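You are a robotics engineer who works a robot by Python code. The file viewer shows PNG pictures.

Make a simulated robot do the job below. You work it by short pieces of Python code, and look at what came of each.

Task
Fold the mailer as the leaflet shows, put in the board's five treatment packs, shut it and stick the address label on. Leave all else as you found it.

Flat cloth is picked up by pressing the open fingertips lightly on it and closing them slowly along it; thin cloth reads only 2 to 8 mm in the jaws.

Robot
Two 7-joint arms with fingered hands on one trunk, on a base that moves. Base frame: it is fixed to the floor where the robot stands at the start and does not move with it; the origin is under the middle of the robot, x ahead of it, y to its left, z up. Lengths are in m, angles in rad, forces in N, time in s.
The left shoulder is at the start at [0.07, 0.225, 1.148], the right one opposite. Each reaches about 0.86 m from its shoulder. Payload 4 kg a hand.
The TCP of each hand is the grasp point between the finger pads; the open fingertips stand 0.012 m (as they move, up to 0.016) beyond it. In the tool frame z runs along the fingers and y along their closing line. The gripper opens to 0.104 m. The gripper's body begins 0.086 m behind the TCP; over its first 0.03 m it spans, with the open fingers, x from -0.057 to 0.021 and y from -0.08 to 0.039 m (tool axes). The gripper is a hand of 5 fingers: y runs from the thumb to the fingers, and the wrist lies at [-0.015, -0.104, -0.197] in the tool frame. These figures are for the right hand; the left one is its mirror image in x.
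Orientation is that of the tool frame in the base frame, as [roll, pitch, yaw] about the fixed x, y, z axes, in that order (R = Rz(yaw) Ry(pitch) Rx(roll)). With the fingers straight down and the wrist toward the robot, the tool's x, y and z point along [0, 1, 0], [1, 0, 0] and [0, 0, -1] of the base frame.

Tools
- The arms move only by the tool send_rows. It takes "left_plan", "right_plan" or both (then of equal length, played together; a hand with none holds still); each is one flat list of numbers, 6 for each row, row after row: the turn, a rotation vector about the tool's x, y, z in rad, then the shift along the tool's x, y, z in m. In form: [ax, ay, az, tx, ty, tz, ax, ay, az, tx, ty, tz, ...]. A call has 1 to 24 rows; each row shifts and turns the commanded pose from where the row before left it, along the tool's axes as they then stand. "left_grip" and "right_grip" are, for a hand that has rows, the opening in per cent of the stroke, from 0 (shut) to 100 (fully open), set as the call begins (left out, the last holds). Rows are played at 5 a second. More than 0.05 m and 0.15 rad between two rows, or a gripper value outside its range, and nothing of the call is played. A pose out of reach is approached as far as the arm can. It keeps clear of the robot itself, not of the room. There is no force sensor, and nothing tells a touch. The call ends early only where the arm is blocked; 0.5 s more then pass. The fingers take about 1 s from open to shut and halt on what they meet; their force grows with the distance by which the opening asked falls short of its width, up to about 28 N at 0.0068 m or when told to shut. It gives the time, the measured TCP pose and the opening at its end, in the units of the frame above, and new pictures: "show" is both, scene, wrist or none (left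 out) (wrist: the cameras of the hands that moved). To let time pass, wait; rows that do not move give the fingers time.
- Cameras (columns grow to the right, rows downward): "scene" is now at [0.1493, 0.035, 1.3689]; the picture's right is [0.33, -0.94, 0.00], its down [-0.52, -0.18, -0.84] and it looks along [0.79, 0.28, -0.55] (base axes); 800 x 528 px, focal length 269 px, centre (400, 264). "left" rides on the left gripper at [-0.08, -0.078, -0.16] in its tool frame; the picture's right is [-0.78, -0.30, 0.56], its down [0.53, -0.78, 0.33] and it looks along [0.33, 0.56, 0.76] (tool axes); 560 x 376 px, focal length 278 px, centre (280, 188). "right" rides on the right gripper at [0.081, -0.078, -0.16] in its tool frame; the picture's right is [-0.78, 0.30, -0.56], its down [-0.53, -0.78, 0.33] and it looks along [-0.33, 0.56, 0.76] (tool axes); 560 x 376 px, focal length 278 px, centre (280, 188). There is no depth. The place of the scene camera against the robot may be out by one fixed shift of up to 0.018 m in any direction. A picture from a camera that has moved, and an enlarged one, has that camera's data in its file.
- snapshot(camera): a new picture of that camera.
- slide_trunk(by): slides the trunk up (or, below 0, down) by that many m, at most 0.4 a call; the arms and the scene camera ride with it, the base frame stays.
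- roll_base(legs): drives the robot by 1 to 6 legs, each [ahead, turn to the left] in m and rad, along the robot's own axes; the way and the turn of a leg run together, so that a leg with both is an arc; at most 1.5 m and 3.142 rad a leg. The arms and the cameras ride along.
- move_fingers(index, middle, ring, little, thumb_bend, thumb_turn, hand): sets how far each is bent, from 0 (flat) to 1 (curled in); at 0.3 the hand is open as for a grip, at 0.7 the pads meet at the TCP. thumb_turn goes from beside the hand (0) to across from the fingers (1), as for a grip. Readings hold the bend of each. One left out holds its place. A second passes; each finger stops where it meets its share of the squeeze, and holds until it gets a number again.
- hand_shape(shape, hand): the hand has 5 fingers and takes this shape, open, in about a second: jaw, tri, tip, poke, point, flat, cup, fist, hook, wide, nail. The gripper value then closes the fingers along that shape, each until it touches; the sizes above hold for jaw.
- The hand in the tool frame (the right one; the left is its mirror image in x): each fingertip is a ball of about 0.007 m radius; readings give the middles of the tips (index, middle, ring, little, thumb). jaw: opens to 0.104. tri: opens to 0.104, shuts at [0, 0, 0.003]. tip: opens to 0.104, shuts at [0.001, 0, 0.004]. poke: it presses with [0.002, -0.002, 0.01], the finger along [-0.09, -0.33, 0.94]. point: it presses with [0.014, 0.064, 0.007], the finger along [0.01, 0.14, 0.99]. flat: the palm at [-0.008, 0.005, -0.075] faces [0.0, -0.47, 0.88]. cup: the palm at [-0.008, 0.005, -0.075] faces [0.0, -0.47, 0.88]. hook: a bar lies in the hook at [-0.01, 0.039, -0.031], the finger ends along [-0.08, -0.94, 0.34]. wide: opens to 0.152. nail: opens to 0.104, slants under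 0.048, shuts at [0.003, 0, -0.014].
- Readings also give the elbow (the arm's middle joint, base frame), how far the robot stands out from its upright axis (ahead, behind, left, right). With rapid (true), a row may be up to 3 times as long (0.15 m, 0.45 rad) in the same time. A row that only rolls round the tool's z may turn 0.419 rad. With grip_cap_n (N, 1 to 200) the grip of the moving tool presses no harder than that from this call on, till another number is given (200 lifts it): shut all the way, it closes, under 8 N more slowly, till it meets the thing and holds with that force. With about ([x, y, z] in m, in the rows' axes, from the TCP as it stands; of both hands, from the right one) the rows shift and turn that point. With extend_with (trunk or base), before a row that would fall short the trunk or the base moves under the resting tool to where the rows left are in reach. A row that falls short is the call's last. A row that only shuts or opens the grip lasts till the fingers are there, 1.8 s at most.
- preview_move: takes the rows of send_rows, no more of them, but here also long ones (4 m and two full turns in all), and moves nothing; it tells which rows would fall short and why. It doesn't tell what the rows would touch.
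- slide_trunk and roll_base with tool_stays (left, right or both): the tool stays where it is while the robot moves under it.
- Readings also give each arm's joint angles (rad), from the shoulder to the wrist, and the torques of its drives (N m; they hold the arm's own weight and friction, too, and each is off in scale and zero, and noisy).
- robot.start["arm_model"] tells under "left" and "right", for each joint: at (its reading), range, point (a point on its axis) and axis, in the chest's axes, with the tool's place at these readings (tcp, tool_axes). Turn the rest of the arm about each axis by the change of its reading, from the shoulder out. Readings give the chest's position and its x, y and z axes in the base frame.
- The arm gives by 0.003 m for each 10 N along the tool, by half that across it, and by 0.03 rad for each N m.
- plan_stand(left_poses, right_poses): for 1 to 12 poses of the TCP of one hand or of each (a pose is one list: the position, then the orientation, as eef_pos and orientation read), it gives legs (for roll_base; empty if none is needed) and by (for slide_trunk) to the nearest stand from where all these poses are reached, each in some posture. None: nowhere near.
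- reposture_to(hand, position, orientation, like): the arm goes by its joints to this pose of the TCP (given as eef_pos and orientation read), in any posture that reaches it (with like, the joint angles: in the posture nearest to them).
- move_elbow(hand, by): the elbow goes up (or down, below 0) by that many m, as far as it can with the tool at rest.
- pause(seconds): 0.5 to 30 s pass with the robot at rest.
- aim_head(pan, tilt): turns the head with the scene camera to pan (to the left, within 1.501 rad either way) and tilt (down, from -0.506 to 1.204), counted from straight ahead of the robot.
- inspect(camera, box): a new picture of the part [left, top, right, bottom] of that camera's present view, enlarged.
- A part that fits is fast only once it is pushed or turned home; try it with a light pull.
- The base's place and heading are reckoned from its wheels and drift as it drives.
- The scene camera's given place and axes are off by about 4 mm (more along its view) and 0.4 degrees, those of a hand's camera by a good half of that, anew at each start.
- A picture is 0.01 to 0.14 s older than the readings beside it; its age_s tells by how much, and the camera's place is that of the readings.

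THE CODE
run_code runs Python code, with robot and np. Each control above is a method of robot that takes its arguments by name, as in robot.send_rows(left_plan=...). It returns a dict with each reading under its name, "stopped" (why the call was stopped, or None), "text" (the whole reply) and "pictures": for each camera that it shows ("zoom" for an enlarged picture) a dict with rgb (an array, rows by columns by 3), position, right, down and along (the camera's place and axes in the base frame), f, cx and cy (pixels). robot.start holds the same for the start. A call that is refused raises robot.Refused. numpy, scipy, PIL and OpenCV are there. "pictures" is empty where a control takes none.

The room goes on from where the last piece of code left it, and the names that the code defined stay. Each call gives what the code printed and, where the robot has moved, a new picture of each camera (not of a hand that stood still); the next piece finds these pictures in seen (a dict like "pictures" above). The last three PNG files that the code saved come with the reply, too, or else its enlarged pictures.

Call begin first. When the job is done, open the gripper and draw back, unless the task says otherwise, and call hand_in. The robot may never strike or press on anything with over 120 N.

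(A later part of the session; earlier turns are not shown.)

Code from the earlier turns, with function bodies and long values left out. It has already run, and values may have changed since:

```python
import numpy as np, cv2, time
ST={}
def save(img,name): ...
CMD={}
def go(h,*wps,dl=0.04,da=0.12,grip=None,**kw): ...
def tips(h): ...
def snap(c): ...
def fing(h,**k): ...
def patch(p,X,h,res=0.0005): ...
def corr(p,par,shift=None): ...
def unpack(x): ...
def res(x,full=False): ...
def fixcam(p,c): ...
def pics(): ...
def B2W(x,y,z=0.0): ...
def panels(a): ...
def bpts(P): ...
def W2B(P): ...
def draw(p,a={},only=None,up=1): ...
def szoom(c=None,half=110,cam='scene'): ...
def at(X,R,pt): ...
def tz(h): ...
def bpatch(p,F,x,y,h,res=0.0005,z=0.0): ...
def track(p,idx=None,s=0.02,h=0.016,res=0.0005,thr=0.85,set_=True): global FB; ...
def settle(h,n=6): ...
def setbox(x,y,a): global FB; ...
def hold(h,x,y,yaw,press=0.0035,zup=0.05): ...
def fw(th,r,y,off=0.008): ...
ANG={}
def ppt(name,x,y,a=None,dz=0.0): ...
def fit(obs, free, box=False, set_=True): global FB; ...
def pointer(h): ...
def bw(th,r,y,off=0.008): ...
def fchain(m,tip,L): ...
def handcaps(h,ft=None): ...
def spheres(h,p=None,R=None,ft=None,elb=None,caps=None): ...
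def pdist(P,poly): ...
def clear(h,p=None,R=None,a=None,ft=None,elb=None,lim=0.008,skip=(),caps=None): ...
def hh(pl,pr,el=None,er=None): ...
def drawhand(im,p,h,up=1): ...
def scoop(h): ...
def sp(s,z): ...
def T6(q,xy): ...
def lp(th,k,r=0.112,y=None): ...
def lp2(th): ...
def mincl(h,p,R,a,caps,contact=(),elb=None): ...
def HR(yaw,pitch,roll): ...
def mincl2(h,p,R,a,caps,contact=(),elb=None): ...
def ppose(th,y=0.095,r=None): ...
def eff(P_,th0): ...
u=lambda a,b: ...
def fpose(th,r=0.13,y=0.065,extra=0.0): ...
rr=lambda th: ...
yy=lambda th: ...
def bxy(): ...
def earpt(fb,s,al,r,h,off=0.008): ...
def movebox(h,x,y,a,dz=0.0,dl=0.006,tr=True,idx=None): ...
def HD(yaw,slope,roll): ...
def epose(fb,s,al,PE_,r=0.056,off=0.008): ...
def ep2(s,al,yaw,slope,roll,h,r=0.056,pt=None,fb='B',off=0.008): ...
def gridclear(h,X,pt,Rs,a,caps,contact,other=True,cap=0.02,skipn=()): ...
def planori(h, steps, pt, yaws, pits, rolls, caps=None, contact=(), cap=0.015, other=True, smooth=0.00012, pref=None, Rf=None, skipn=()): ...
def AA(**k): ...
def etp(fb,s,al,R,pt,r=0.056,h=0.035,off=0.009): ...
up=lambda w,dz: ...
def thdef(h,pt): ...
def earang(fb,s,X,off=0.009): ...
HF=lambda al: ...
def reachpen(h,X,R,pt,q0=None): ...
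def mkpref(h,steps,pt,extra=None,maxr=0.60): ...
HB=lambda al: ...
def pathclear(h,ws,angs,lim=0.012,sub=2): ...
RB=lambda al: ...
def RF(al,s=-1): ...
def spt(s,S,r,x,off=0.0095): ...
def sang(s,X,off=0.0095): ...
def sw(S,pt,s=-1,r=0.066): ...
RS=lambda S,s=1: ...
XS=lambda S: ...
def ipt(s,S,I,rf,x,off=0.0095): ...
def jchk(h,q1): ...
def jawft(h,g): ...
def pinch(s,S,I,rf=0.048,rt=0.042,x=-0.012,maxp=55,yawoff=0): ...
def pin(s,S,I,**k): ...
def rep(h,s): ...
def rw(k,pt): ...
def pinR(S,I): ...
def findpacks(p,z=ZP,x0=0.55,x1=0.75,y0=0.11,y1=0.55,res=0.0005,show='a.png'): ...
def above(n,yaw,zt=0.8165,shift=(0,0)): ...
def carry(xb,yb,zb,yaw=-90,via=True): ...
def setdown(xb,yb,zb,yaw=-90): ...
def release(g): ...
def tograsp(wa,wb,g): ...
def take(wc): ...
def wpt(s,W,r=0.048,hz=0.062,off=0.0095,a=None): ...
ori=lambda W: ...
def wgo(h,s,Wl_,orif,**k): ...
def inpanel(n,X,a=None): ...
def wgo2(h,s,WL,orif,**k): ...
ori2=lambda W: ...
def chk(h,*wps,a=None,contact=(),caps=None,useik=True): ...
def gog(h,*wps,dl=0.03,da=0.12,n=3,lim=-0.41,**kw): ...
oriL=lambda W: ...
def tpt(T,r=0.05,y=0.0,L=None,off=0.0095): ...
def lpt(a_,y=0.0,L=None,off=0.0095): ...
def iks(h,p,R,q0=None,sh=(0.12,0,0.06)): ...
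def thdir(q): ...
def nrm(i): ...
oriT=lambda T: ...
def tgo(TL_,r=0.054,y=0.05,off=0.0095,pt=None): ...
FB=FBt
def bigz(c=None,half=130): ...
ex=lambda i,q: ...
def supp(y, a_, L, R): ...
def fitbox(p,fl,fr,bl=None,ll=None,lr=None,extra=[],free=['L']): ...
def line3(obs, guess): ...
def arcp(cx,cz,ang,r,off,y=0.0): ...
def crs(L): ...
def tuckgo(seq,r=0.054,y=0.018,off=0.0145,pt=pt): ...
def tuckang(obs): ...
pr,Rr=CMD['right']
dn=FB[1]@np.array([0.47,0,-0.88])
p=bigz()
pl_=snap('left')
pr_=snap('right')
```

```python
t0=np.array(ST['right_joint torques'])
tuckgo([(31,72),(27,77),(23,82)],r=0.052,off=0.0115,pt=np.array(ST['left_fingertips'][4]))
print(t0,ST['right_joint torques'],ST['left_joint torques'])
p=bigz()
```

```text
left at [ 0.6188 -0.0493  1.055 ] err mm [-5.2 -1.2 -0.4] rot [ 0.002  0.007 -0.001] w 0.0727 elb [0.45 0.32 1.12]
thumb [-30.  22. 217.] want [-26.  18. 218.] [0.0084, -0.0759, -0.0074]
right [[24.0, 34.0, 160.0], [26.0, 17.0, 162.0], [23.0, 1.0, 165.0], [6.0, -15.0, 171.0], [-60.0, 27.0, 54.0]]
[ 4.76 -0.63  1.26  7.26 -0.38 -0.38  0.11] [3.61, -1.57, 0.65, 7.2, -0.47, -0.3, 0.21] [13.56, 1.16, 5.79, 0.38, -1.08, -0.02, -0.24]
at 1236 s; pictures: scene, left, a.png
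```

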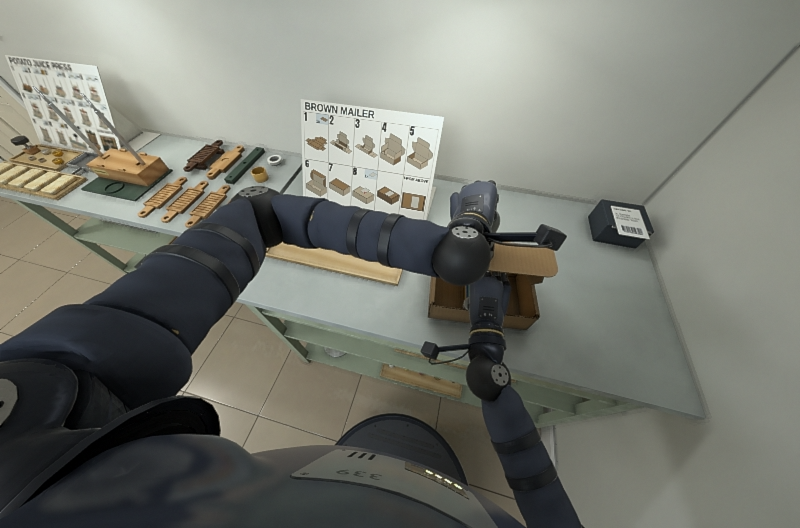

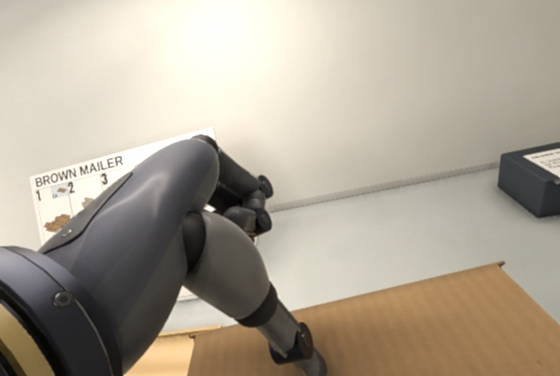

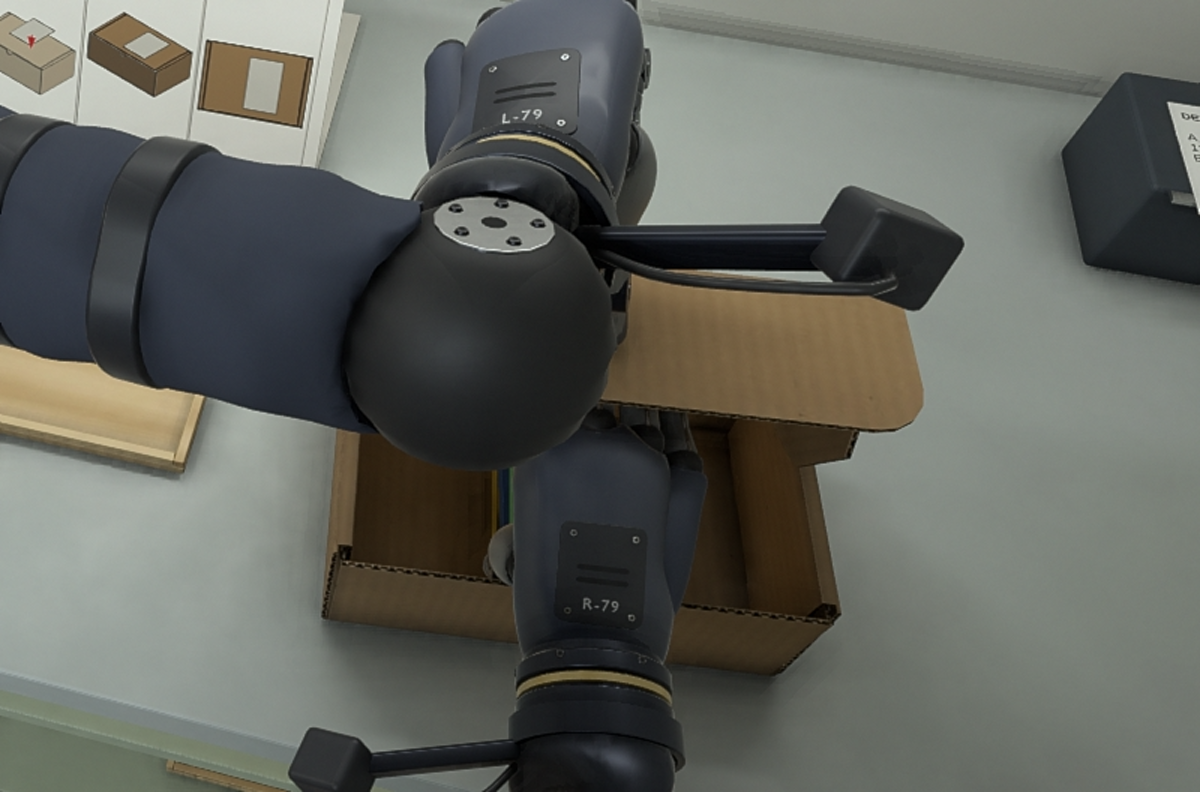

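```python
tuckgo([(30,60),(27,52),(23,42),(20,30)],r=0.052,off=0.0145,pt=np.array([0.004,-0.077,-0.008]))
fing('right',index=0.1,middle=0.1,ring=0.1,little=0.15);settle('right')
print(ST['right_fingertips'],ST['right_bend'],np.round(W2B(tips('right'))*1000).tolist())
p=bigz()
```

```text
left at [ 0.6597 -0.0694  1.0657] err mm [-2.7 -0.7 -0.8] rot [ 0.002 -0.001 -0.002] w 0.0735 elb [0.45 0.34 1.15]
thumb [  2.  16. 266.] want [  6.  18. 266.] [0.0024, -0.0785, -0.0075]
right [[25.0, 33.0, 159.0], [29.0, 17.0, 162.0], [24.0, 0.0, 164.0], [7.0, -15.0, 170.0], [-59.0, 23.0, 53.0]]
[[0.0086, 0.0853, -0.0137], [-0.0114, 0.0915, -0.0069], [-0.0308, 0.0863, -0.0133], [-0.0478, 0.0681, -0.0266], [-0.0039, -0.078, -0.0073]] [0.09, 0.1, 0.1, 0.14, 0.02, 0.98] [[27.0, 37.0, 192.0], [36.0, 17.0, 194.0], [28.0, -3.0, 193.0], [6.0, -20.0, 185.0], [-59.0, 24.0, 53.0]]
at 1243 s; pictures: scene, right, left, a.png
```

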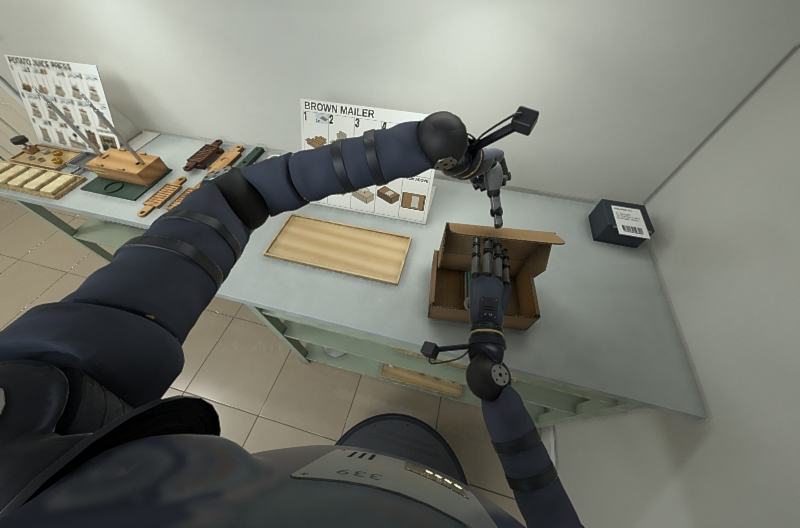

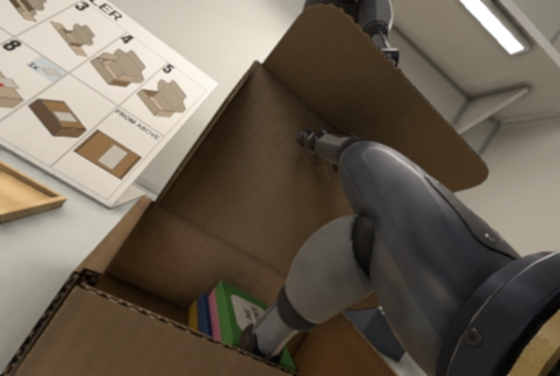

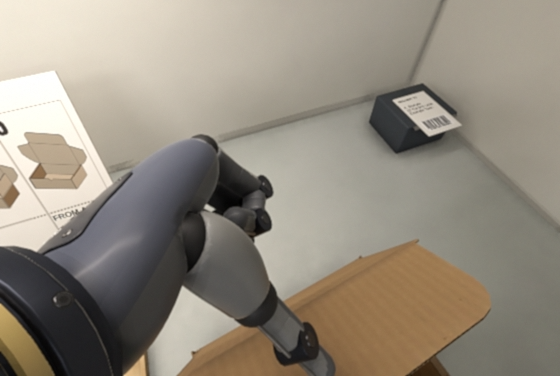

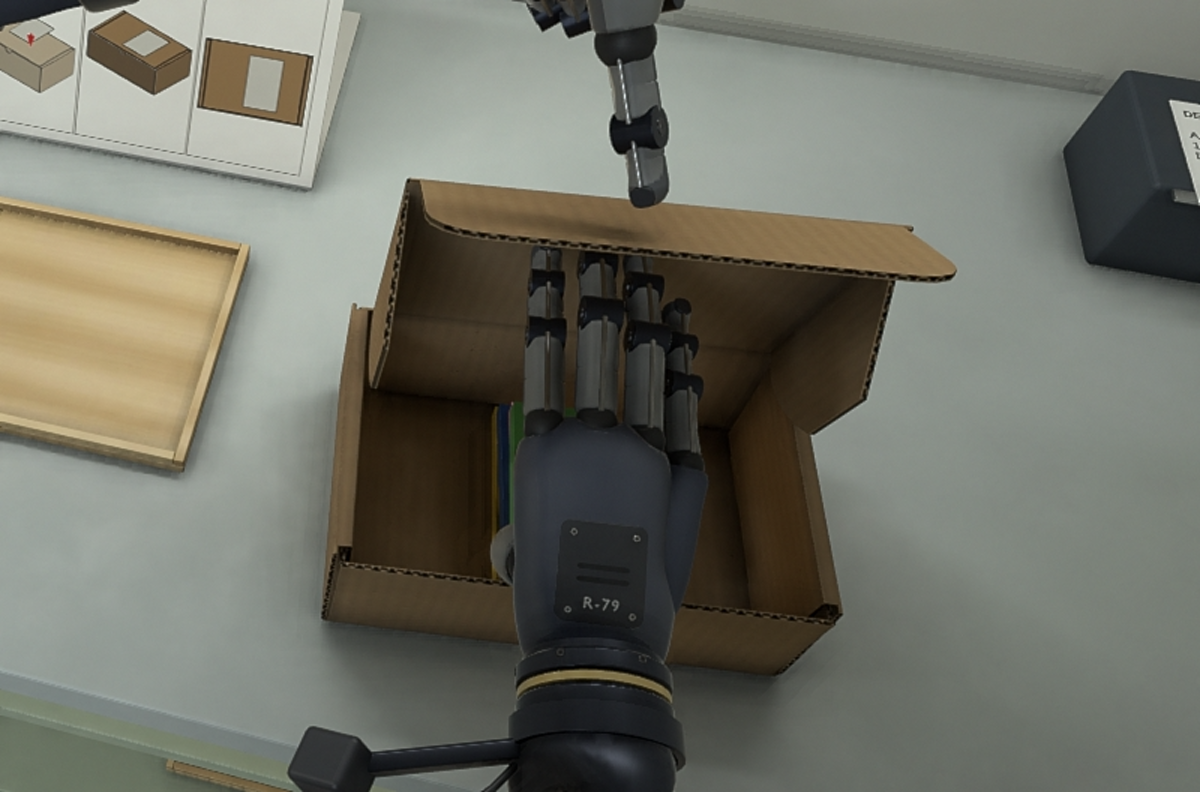

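```python
fitbox(p,(340,553),(841,616),(323,619),(409,180),(913,227),[('Wr',269,-173,866,399),('Wl',216,173,372,388),('B',151,114,357,305),('base',-75,-116,778,673)],['L'])
pl_=snap('left');tuckang([(pl_,460,335),(pl_,410,364),(p,*u(520,240)),(p,*u(900,279))])
tuckgo([(21,40),(22,52),(23,64),(23,76)],r=0.053,y=0.017,off=0.0125,pt=np.array([0.004,-0.077,-0.008]))
p=bigz()
```

```text
{'L': 19.9} box [ 0.5809 -0.073 ] 7.09 res mm [1.7 3.2 1.2 0.6 0.5 0.5 0.7 1.3 1.2]
tip (array([-24.7, 251.4]), array([ 1.5, -1.6, -0.5,  0.5])) crease [ 35. 220.] len 66.9 dir 62.3 T 45.2 thumb in T [350.  16. -27.]
left at [ 0.6189 -0.0522  1.0577] err mm [-4.1 -1.7 -0.5] rot [ 0.005  0.001 -0.002] w 0.0719 elb [0.45 0.32 1.12]
thumb [-29.  18. 222.] want [-27.  17. 225.] [0.0067, -0.075, -0.0061]
right [[27.0, 36.0, 193.0], [36.0, 15.0, 190.0], [28.0, -4.0, 194.0], [7.0, -20.0, 186.0], [-58.0, 14.0, 56.0]]
at 1246 s; pictures: scene, left, a.png
```

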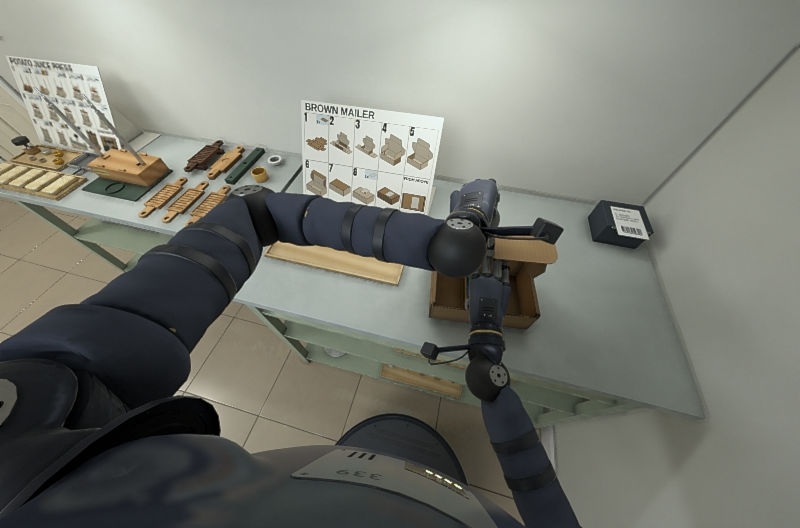

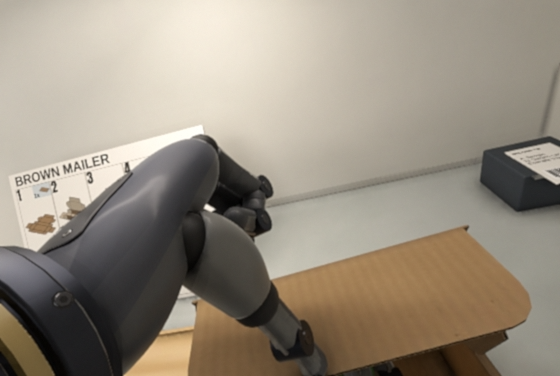

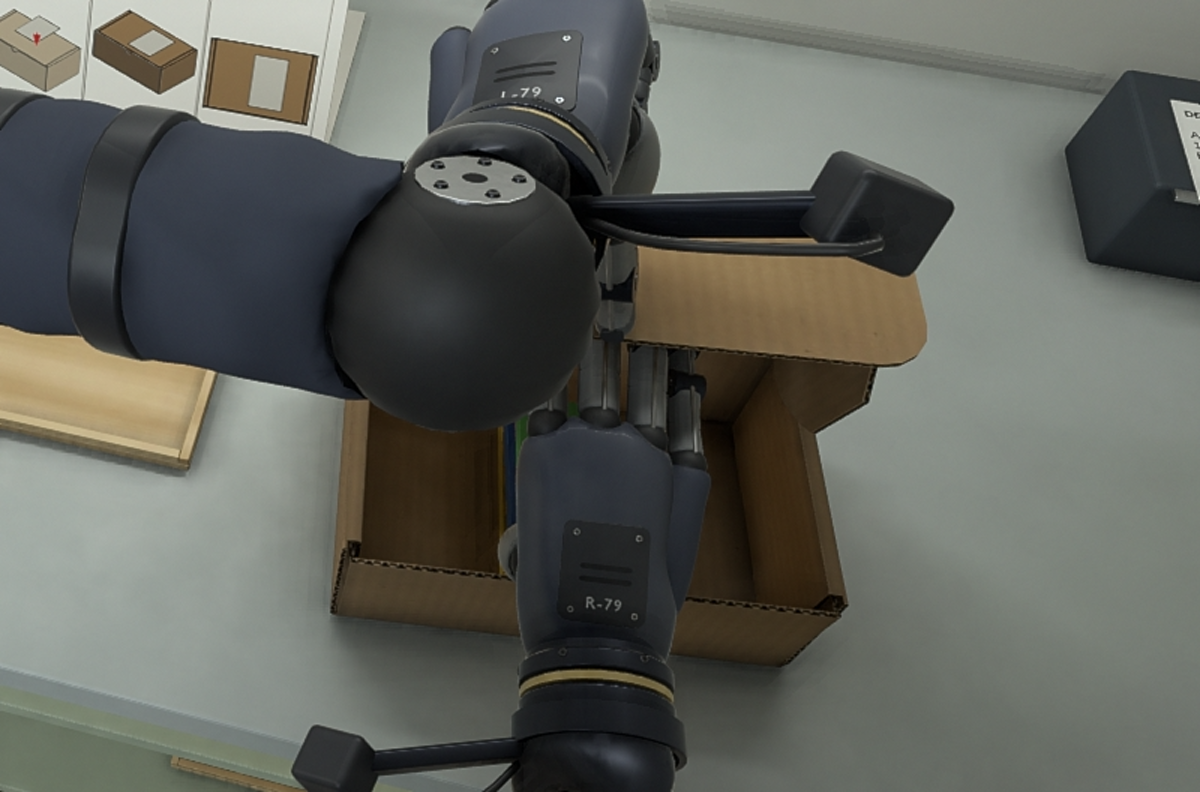

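```python
fitbox(p,(349,545),(847,605),(331,613),None,None,[('Wr',269,-173,868,403),('Wr',216,-173,816,432),('base',-75,-116,783,667)],['L'])
pl_=snap('left');tuckang([(pl_,500,331),(pl_,360,368),(p,*u(640,343)),(p,*u(870,366))])
L0=ANG['L']
tuckgo([(L0,85),(L0,93)],r=0.052,y=0.017,off=0.0125,pt=np.array(ST['left_fingertips'][4]))
p=bigz()
```

```text
{'L': 22.0} box [ 0.5847 -0.0748] 6.95 res mm [1.6 3.2 1.3 1.  0.3 0.2]
tip (array([-37., 208.]), array([-0.1,  0.1,  0.2, -0.2])) crease [ 29. 219.] len 67.2 dir 99.1 T 80.0 thumb in T [360.  20. -16.]
left at [ 0.6172 -0.0497  1.0534] err mm [-5.8 -0.8 -0.4] rot [ 0.001  0.008 -0.003] w 0.0725 elb [0.46 0.3  1.12]
thumb [-30.  21. 211.] want [-23.  17. 211.] [0.0104, -0.0745, -0.0074]
right [[25.0, 37.0, 191.0], [34.0, 17.0, 191.0], [25.0, -2.0, 193.0], [4.0, -20.0, 184.0], [-56.0, 4.0, 60.0]]
at 1247 s; pictures: scene, right, left, a.png
```

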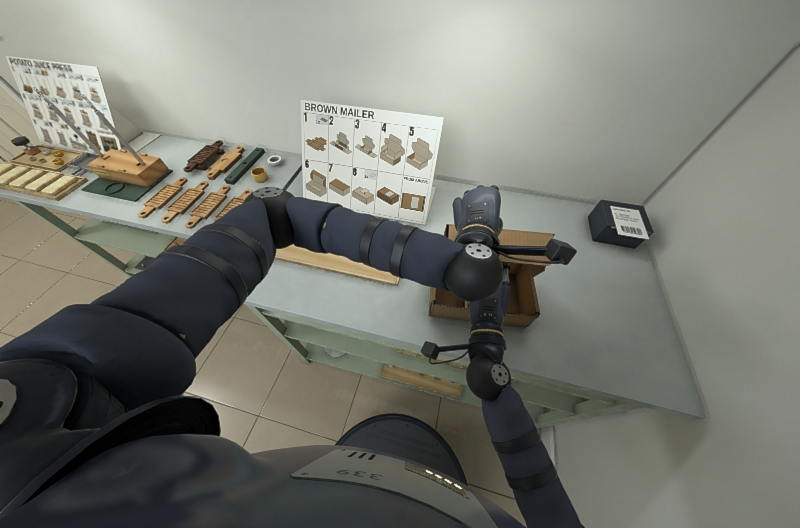

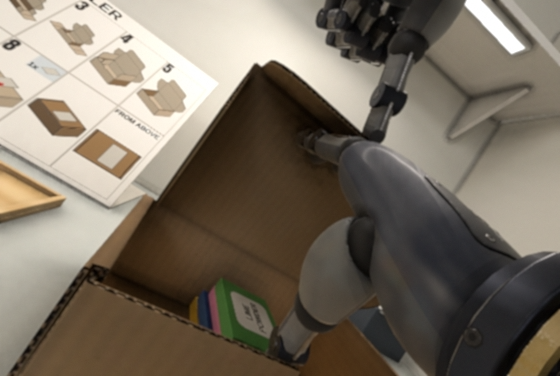

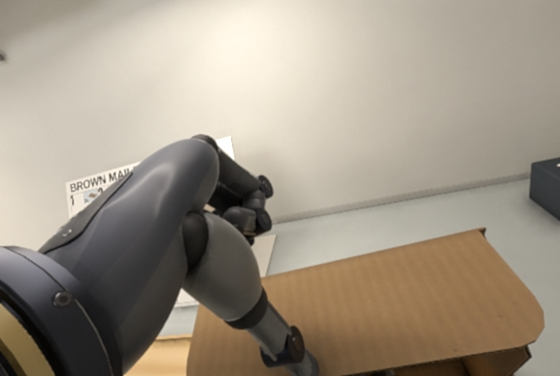

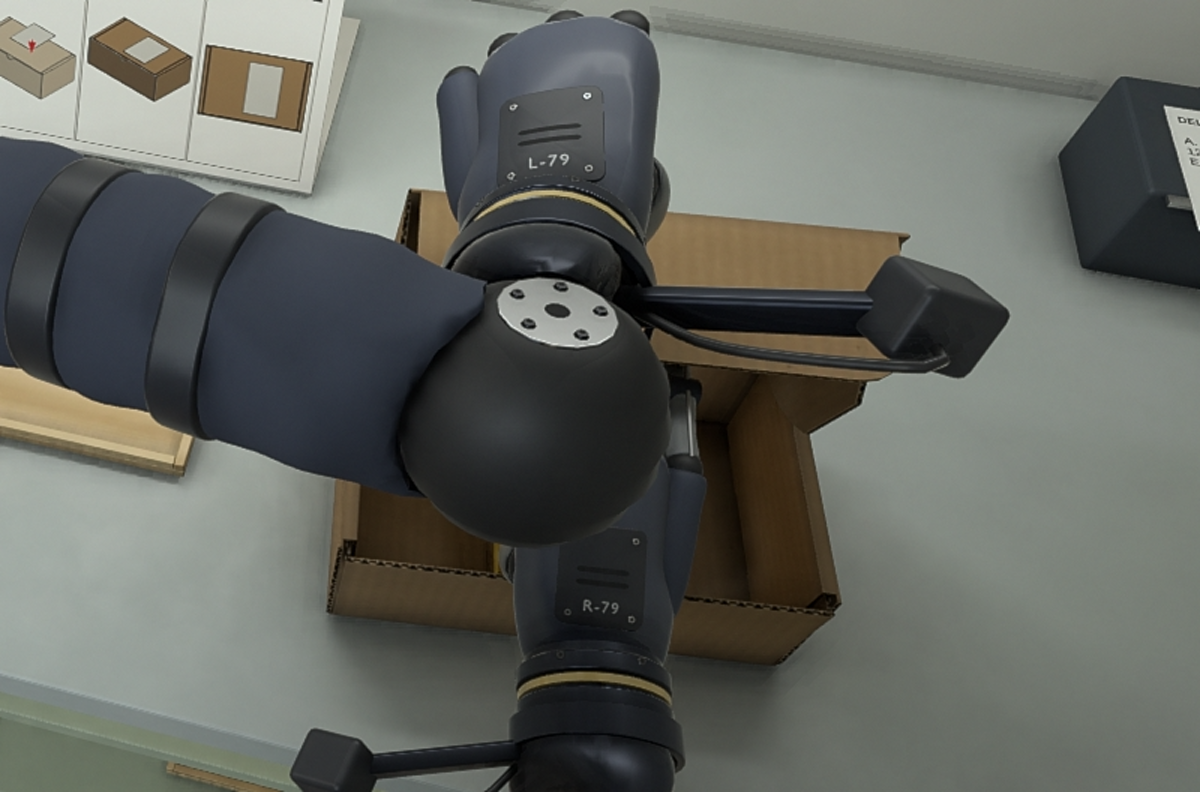

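```python
fitbox(p,(345,546),(841,604),(328,612),(410,189),(910,236),[('Wr',269,-173,860,402),('Wr',216,-173,808,433),('base',-75,-116,777,665)],['L'])
pl_=snap('left');tuckang([(pl_,520,347),(pl_,380,367),(p,*u(690,364)),(p,*u(850,380))])
print({k:v for k,v in clear('right',lim=0.015).items() if not k.endswith('/L')})
L0=ANG['L']
tuckgo([(L0,97)],r=0.054,y=0.017,off=0.0125,pt=np.array(ST['left_fingertips'][4]))
fing('right',index=0.3,middle=0.3,ring=0.3,little=0.3);settle('right')
p=bigz()
```

```text
{'L': 22.3} box [ 0.5883 -0.0741] 7.16 res mm [1.3 3.7 0.7 0.4 0.6 1.3 0.8 0.4]
tip (array([-40. , 200.9]), array([ 0.7, -0.7,  0. , -0. ])) crease [ 29. 218.] len 70.7 dir 104.2 T 84.8 thumb in T [361.  21. -11.]
{'th1/F': -8, 'th2/F': -6, 'idx1/T': -2, 'idx2/T': -1, 'idx3/T': 5, 'mid1/T': -3, 'mid2/T': -2, 'mid3/T': 6, 'rng1/T': -3, 'rng2/T': -2, 'rng3/T': 4, 'lit1/T': 8, 'lit2/T': 9, 'lit3/T': 13}
left at [ 0.6205 -0.0508  1.0547] err mm [-3.3  0.2  4. ] rot [-0.004  0.017 -0.006] w 0.0736 elb [0.46 0.29 1.12]
thumb [-34.  18. 211.] want [-25.  17. 206.] [0.0101, -0.0784, -0.0102]
right [[21.0, 37.0, 190.0], [30.0, 19.0, 191.0], [20.0, -3.0, 191.0], [0.0, -19.0, 183.0], [-62.0, 6.0, 58.0]]
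at 1252 s; pictures: scene, right, left, a.png
```

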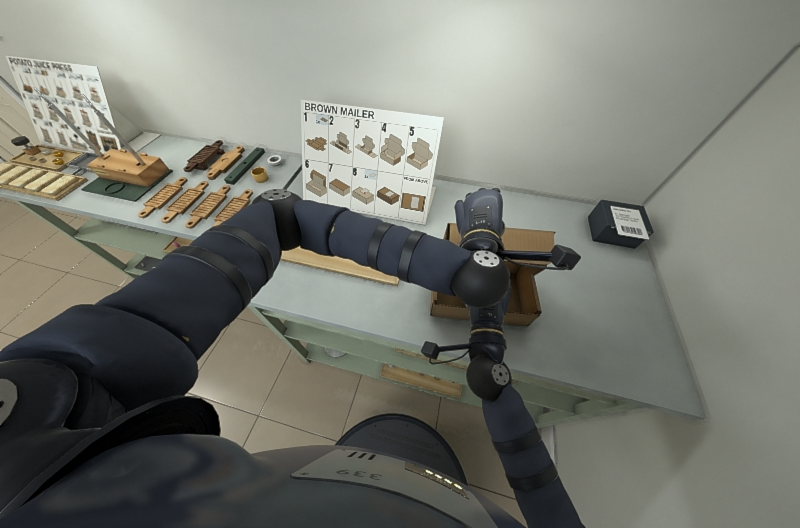

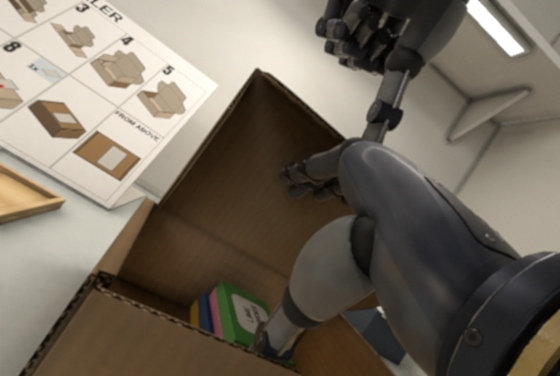

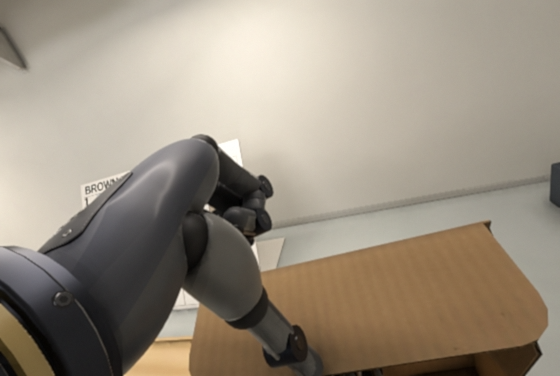

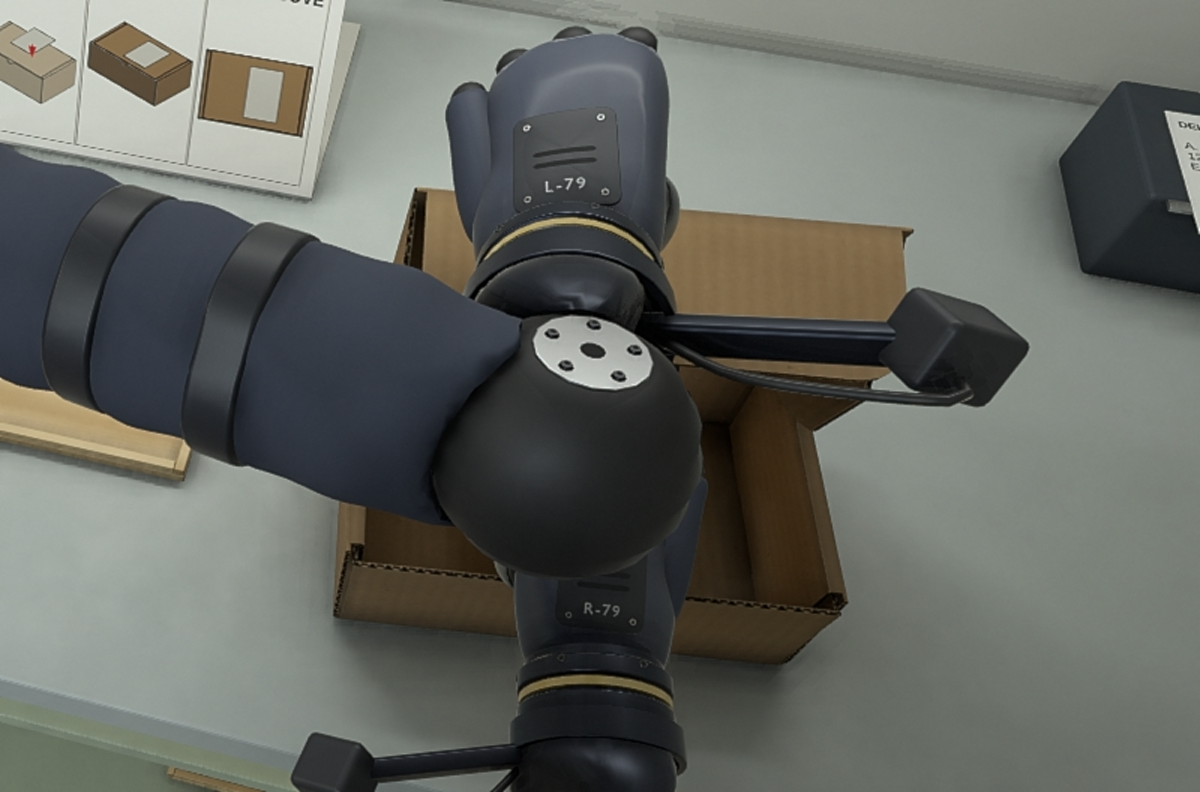

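```python
fing('right',index=0.62,middle=0.62,ring=0.62,little=0.62);settle('right')
print(np.round(W2B(tips('right'))*1000).tolist())
p=bigz();pl_=snap('left');save(cv2.resize(pl_['rgb'],None,fx=2,fy=2,interpolation=cv2.INTER_CUBIC),'b.png')
```

```text
[[-3.0, 35.0, 127.0], [-0.0, 14.0, 136.0], [-6.0, 0.0, 130.0], [-14.0, -15.0, 138.0], [-68.0, 11.0, 56.0]]
at 1257 s; pictures: scene, right, a.png, b.png
```

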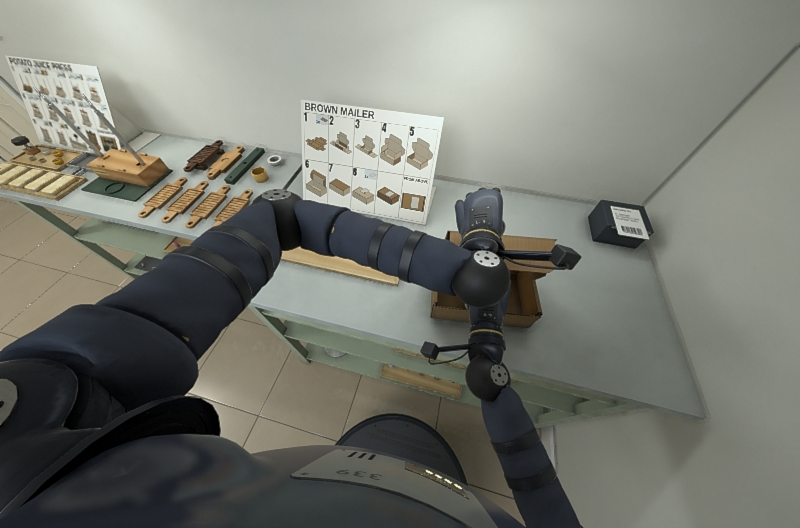

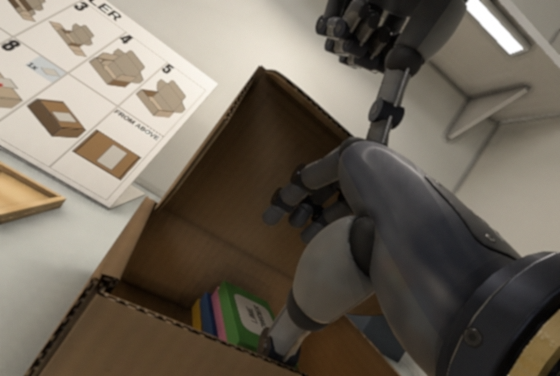

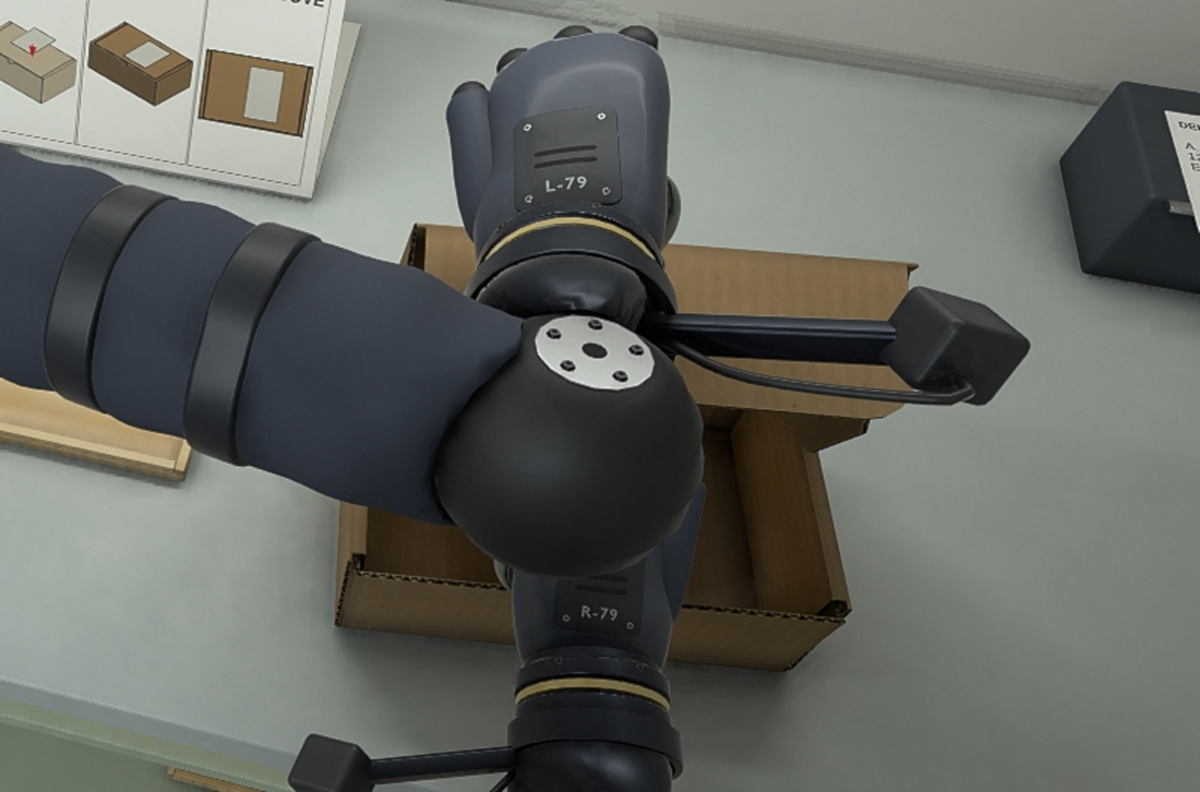

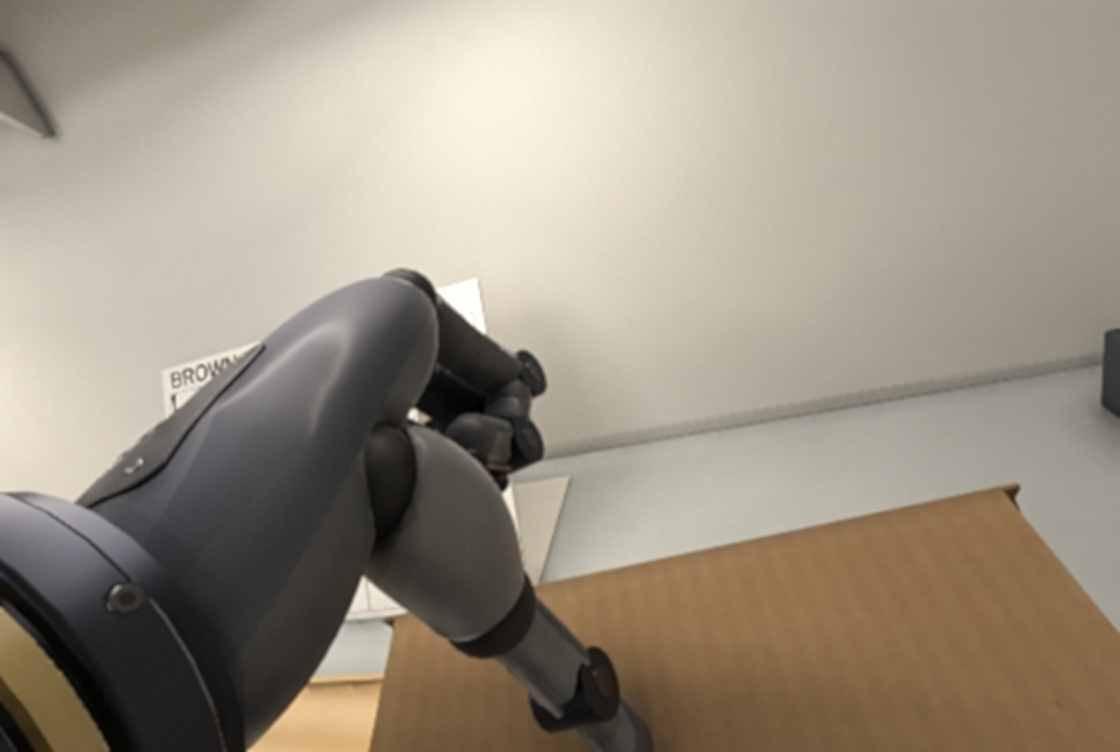

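```python
fitbox(p,(351,560),(851,611),(335,626),(415,224),(919,266),[('base',-75,-116,788,671)],['L'])
print(np.round(W2B(tips('left')[4])*1000),crs(ANG['L']))
L0=ANG['L']
tuckgo([(L0,76),(L0-1,66),(L0-2,55),(L0-3,42)],r=0.050,y=0.017,off=0.014,pt=np.array([0.005,-0.077,-0.008]))
pl,Rl=CMD['left'];go('left',(pl+[0.0,0.12,0.03],Rl),dl=0.03)
p=bigz()
```

```text
{'L': 26.4} box [ 0.5862 -0.0778] 8.06 res mm [2.7 3.3 1.3 0.5 0.5 1.5]
[-30.  17. 206.] [0.0184 0.2143]
left at [ 0.6448 -0.0694  1.0618] err mm [-4.  -0.2 -3.1] rot [ 0.002 -0.    -0.   ] w 0.0727 elb [0.45 0.34 1.14]
thumb [-15.  13. 250.] want [-12.  17. 253.] [0.0018, -0.0757, -0.0058]
right [[1.0, 38.0, 127.0], [-2.0, 18.0, 134.0], [-3.0, 4.0, 130.0], [-12.0, -11.0, 138.0], [-63.0, 16.0, 58.0]]
left at [0.6449 0.0502 1.0945] err mm [-3.9 -0.6 -0.4] rot [ 0.001 -0.002 -0.001] w 0.0725 elb [0.4  0.45 1.16]
at 1262 s; pictures: scene, right, left, a.png
```

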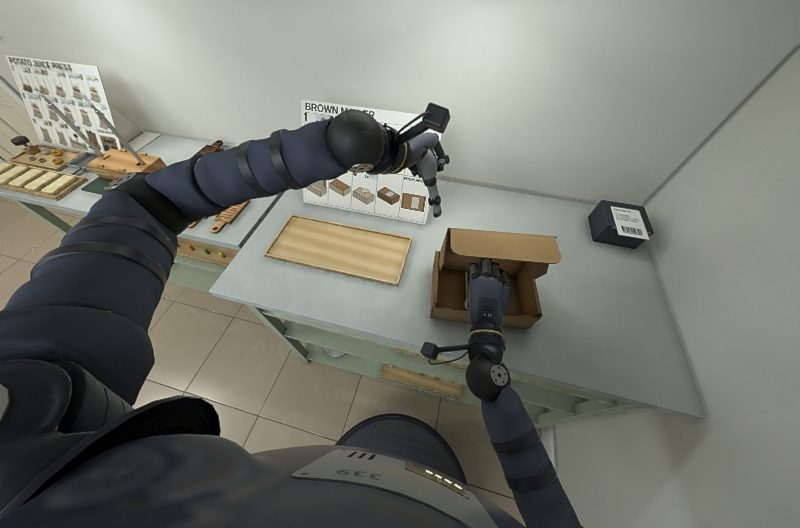

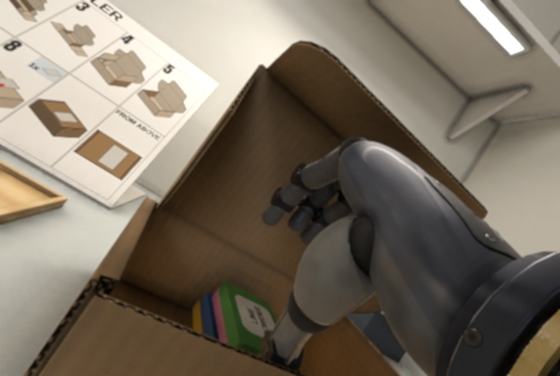

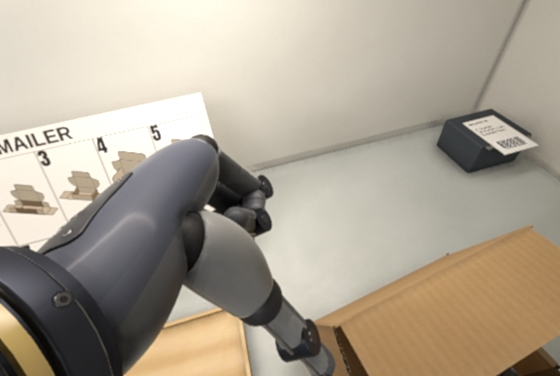

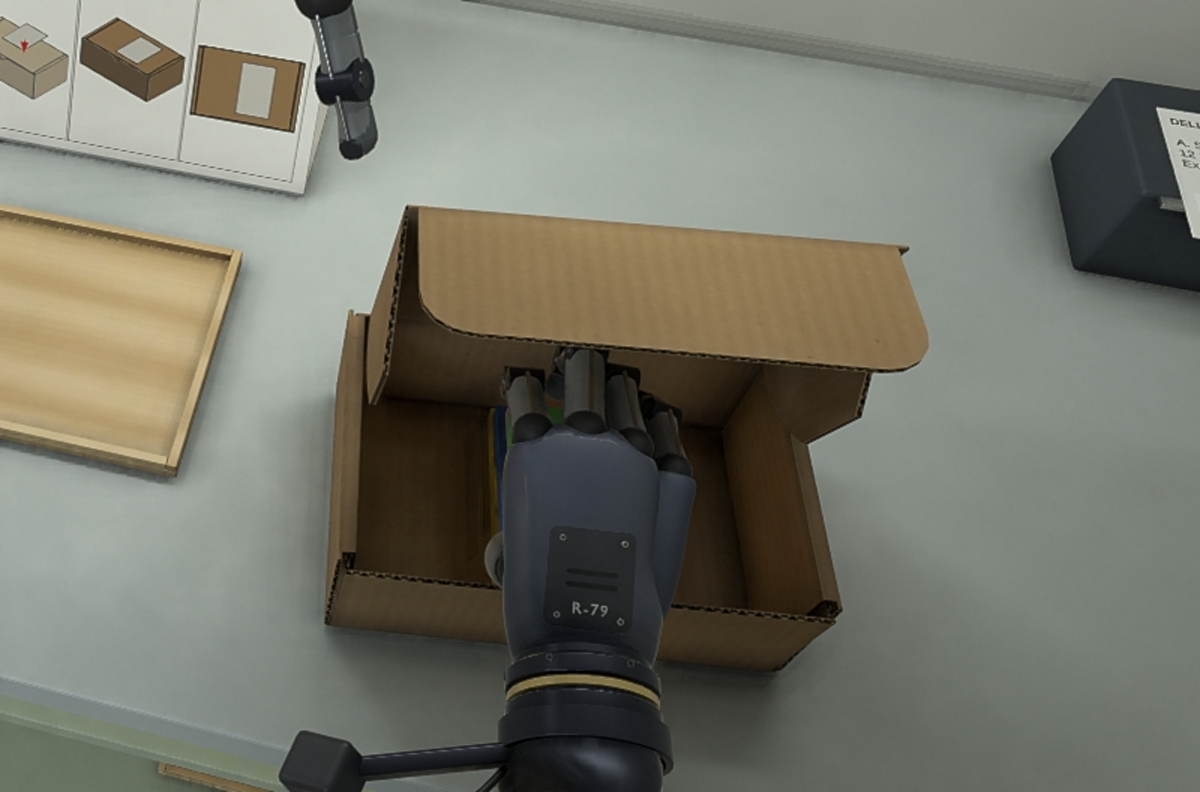

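```python
fitbox(p,(344,560),(842,615),(326,624),(408,206),(910,248),[('Wr',269,-173,861,416),('Wl',216,173,371,403),('B',151,114,354,312),('base',-75,-116,778,671)],['L'])
pr_=snap('right');tuckang([(pr_,350,70),(pr_,460,178),(p,*u(520,337)),(p,*u(880,372))])
pr,Rr=CMD['right'];up_=FB[1]@np.array([-0.35,0,0.94])
go('right',(pr+up_*0.02,Rr),dl=0.005,quiet=True);print(np.round(W2B(tips('right')[4])*1000))
fing('right',thumb_bend=0.58);settle('right');print(np.round(W2B(tips('right')[4])*1000))
pr,Rr=CMD['right']
w=[(pr+FB[1]@np.array([-0.03,-0.01,0.012]),Rr),(pr+FB[1]@np.array([-0.075,-0.06,0.015]),Rr),(pr+FB[1]@np.array([-0.08,-0.17,0.015]),Rr)]
c=chk('right',*w)
if c>0.004: gog('right',*w,dl=0.02)
p=bigz()
```

```text
{'L': 23.1} box [ 0.5835 -0.0777] 8.06 res mm [1.5 3.9 1.5 0.3 0.4 0.5 0.7 1.7 1.5]
tip (array([-42.2, 218.2]), array([ 1. , -1. , -0.6,  0.6])) crease [ 27. 218.] len 68.8 dir 89.5 T 69.3 thumb in T [323. 131. -67.]
[-66.  15.  74.]
[-27.  24. 111.]
chk right min clear 2.8 mm mid1/T step 2 / 19 ik 0.000 elb y -0.37 z 0.91 q [-0.61  0.54 -0.01  2.3   1.94  0.24 -1.52]
at 1265 s; pictures: scene, right, a.png
```

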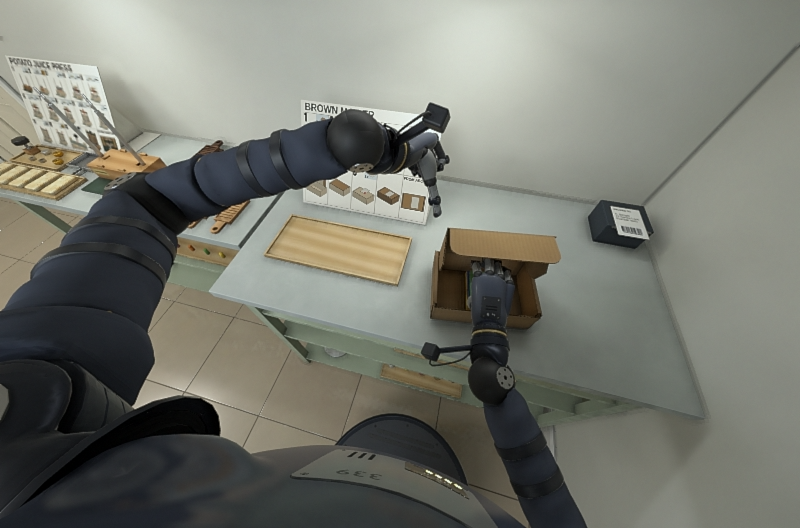

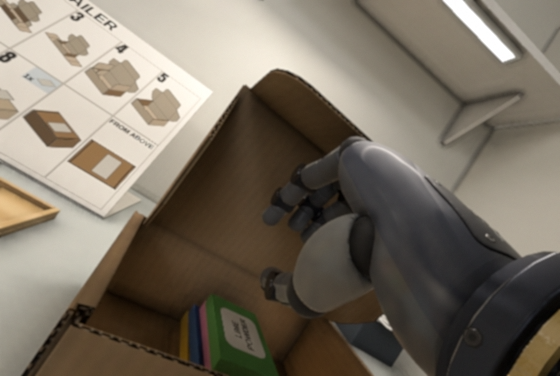

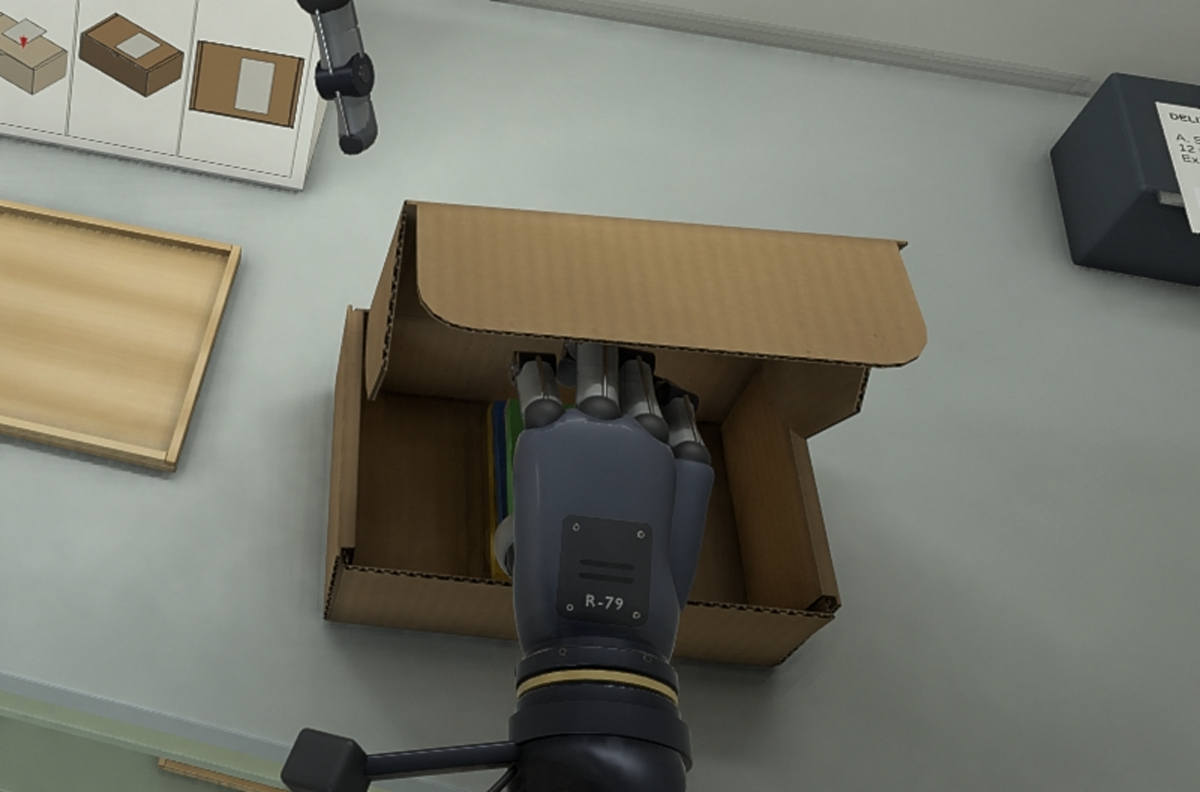

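```python
pr,Rr=CMD['right']
w=[(pr+FB[1]@np.array([-0.035,-0.005,0.0]),Rr),(pr+FB[1]@np.array([-0.065,-0.03,0.008]),HR(0,45,0)),(pr+FB[1]@np.array([-0.075,-0.12,0.008]),HR(-10,30,15)),(pr+FB[1]@np.array([-0.05,-0.22,0.0]),HR(-25,15,35))]
c=chk('right',*w)
if c>0.004: gog('right',*w,dl=0.02,da=0.1)
p=bigz()
```

```text
chk right min clear 9.0 mm mid1/T step 0 / 24 ik 0.001 elb y -0.53 z 0.91 q [ 1.33  1.53 -1.97  2.2   2.83  0.46 -0.75]
REFUSED: elbow/ik
at 1265 s; pictures: a.png
```

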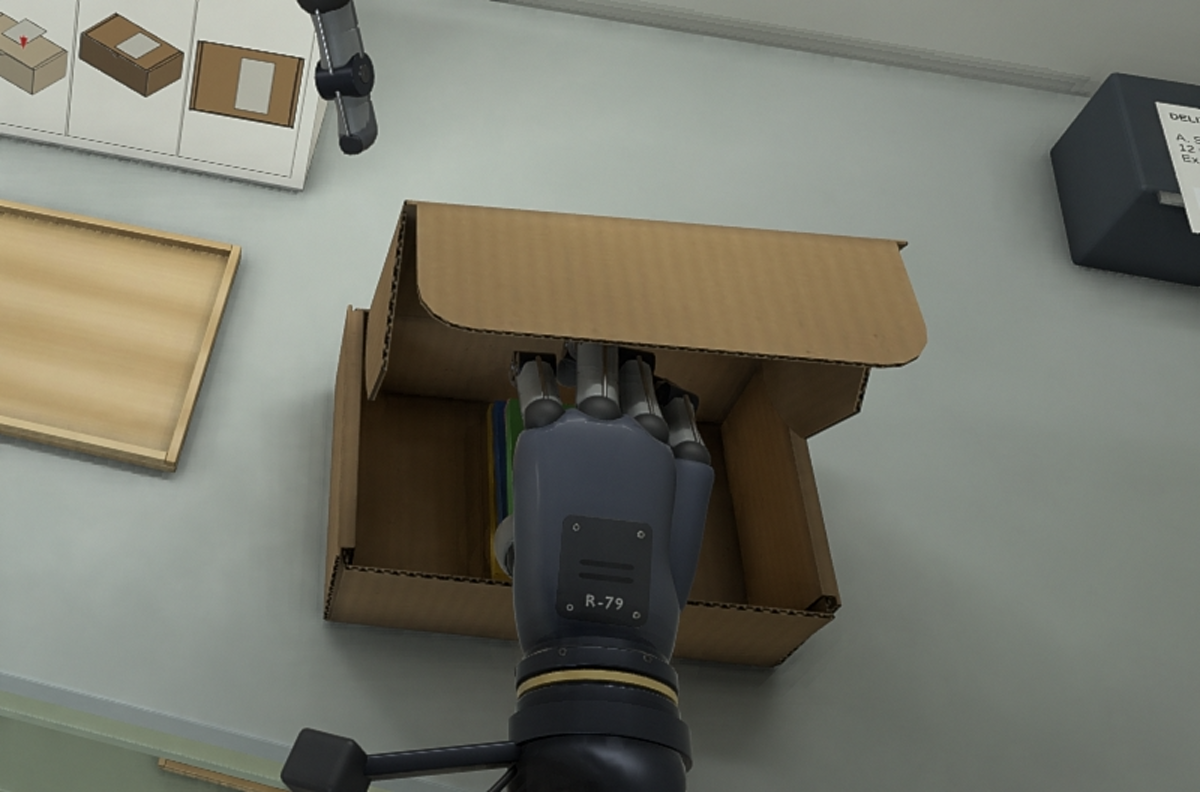

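```python
print(ST['right_joint angles'],W2B(CMD['right'][0]))
w=[(B2W(-0.05,0.015,0.138),HR(0,54,0)),(B2W(-0.085,0.01,0.14),HR(5,35,0)),(B2W(-0.095,-0.04,0.135),HR(25,20,0)),(B2W(-0.07,-0.15,0.125),HR(40,15,5)),(B2W(-0.02,-0.20,0.12),HR(50,15,10))]
c=chk('right',*w)
if c>0.004: gog('right',*w,dl=0.02,da=0.1)
p=bigz()
```

```text
[-0.206, 0.234, -0.565, 2.11, 1.965, 0.536, -1.962] [-0.0143  0.0307  0.1327]
chk right min clear 5.7 mm mid1/Wr step 19 / 29 ik 0.007 elb y -0.52 z 0.91 q [ 1.66  1.17 -2.15  1.51  2.77 -0.75 -1.42]
REFUSED: elbow/ik
at 1265 s; pictures: a.png
```

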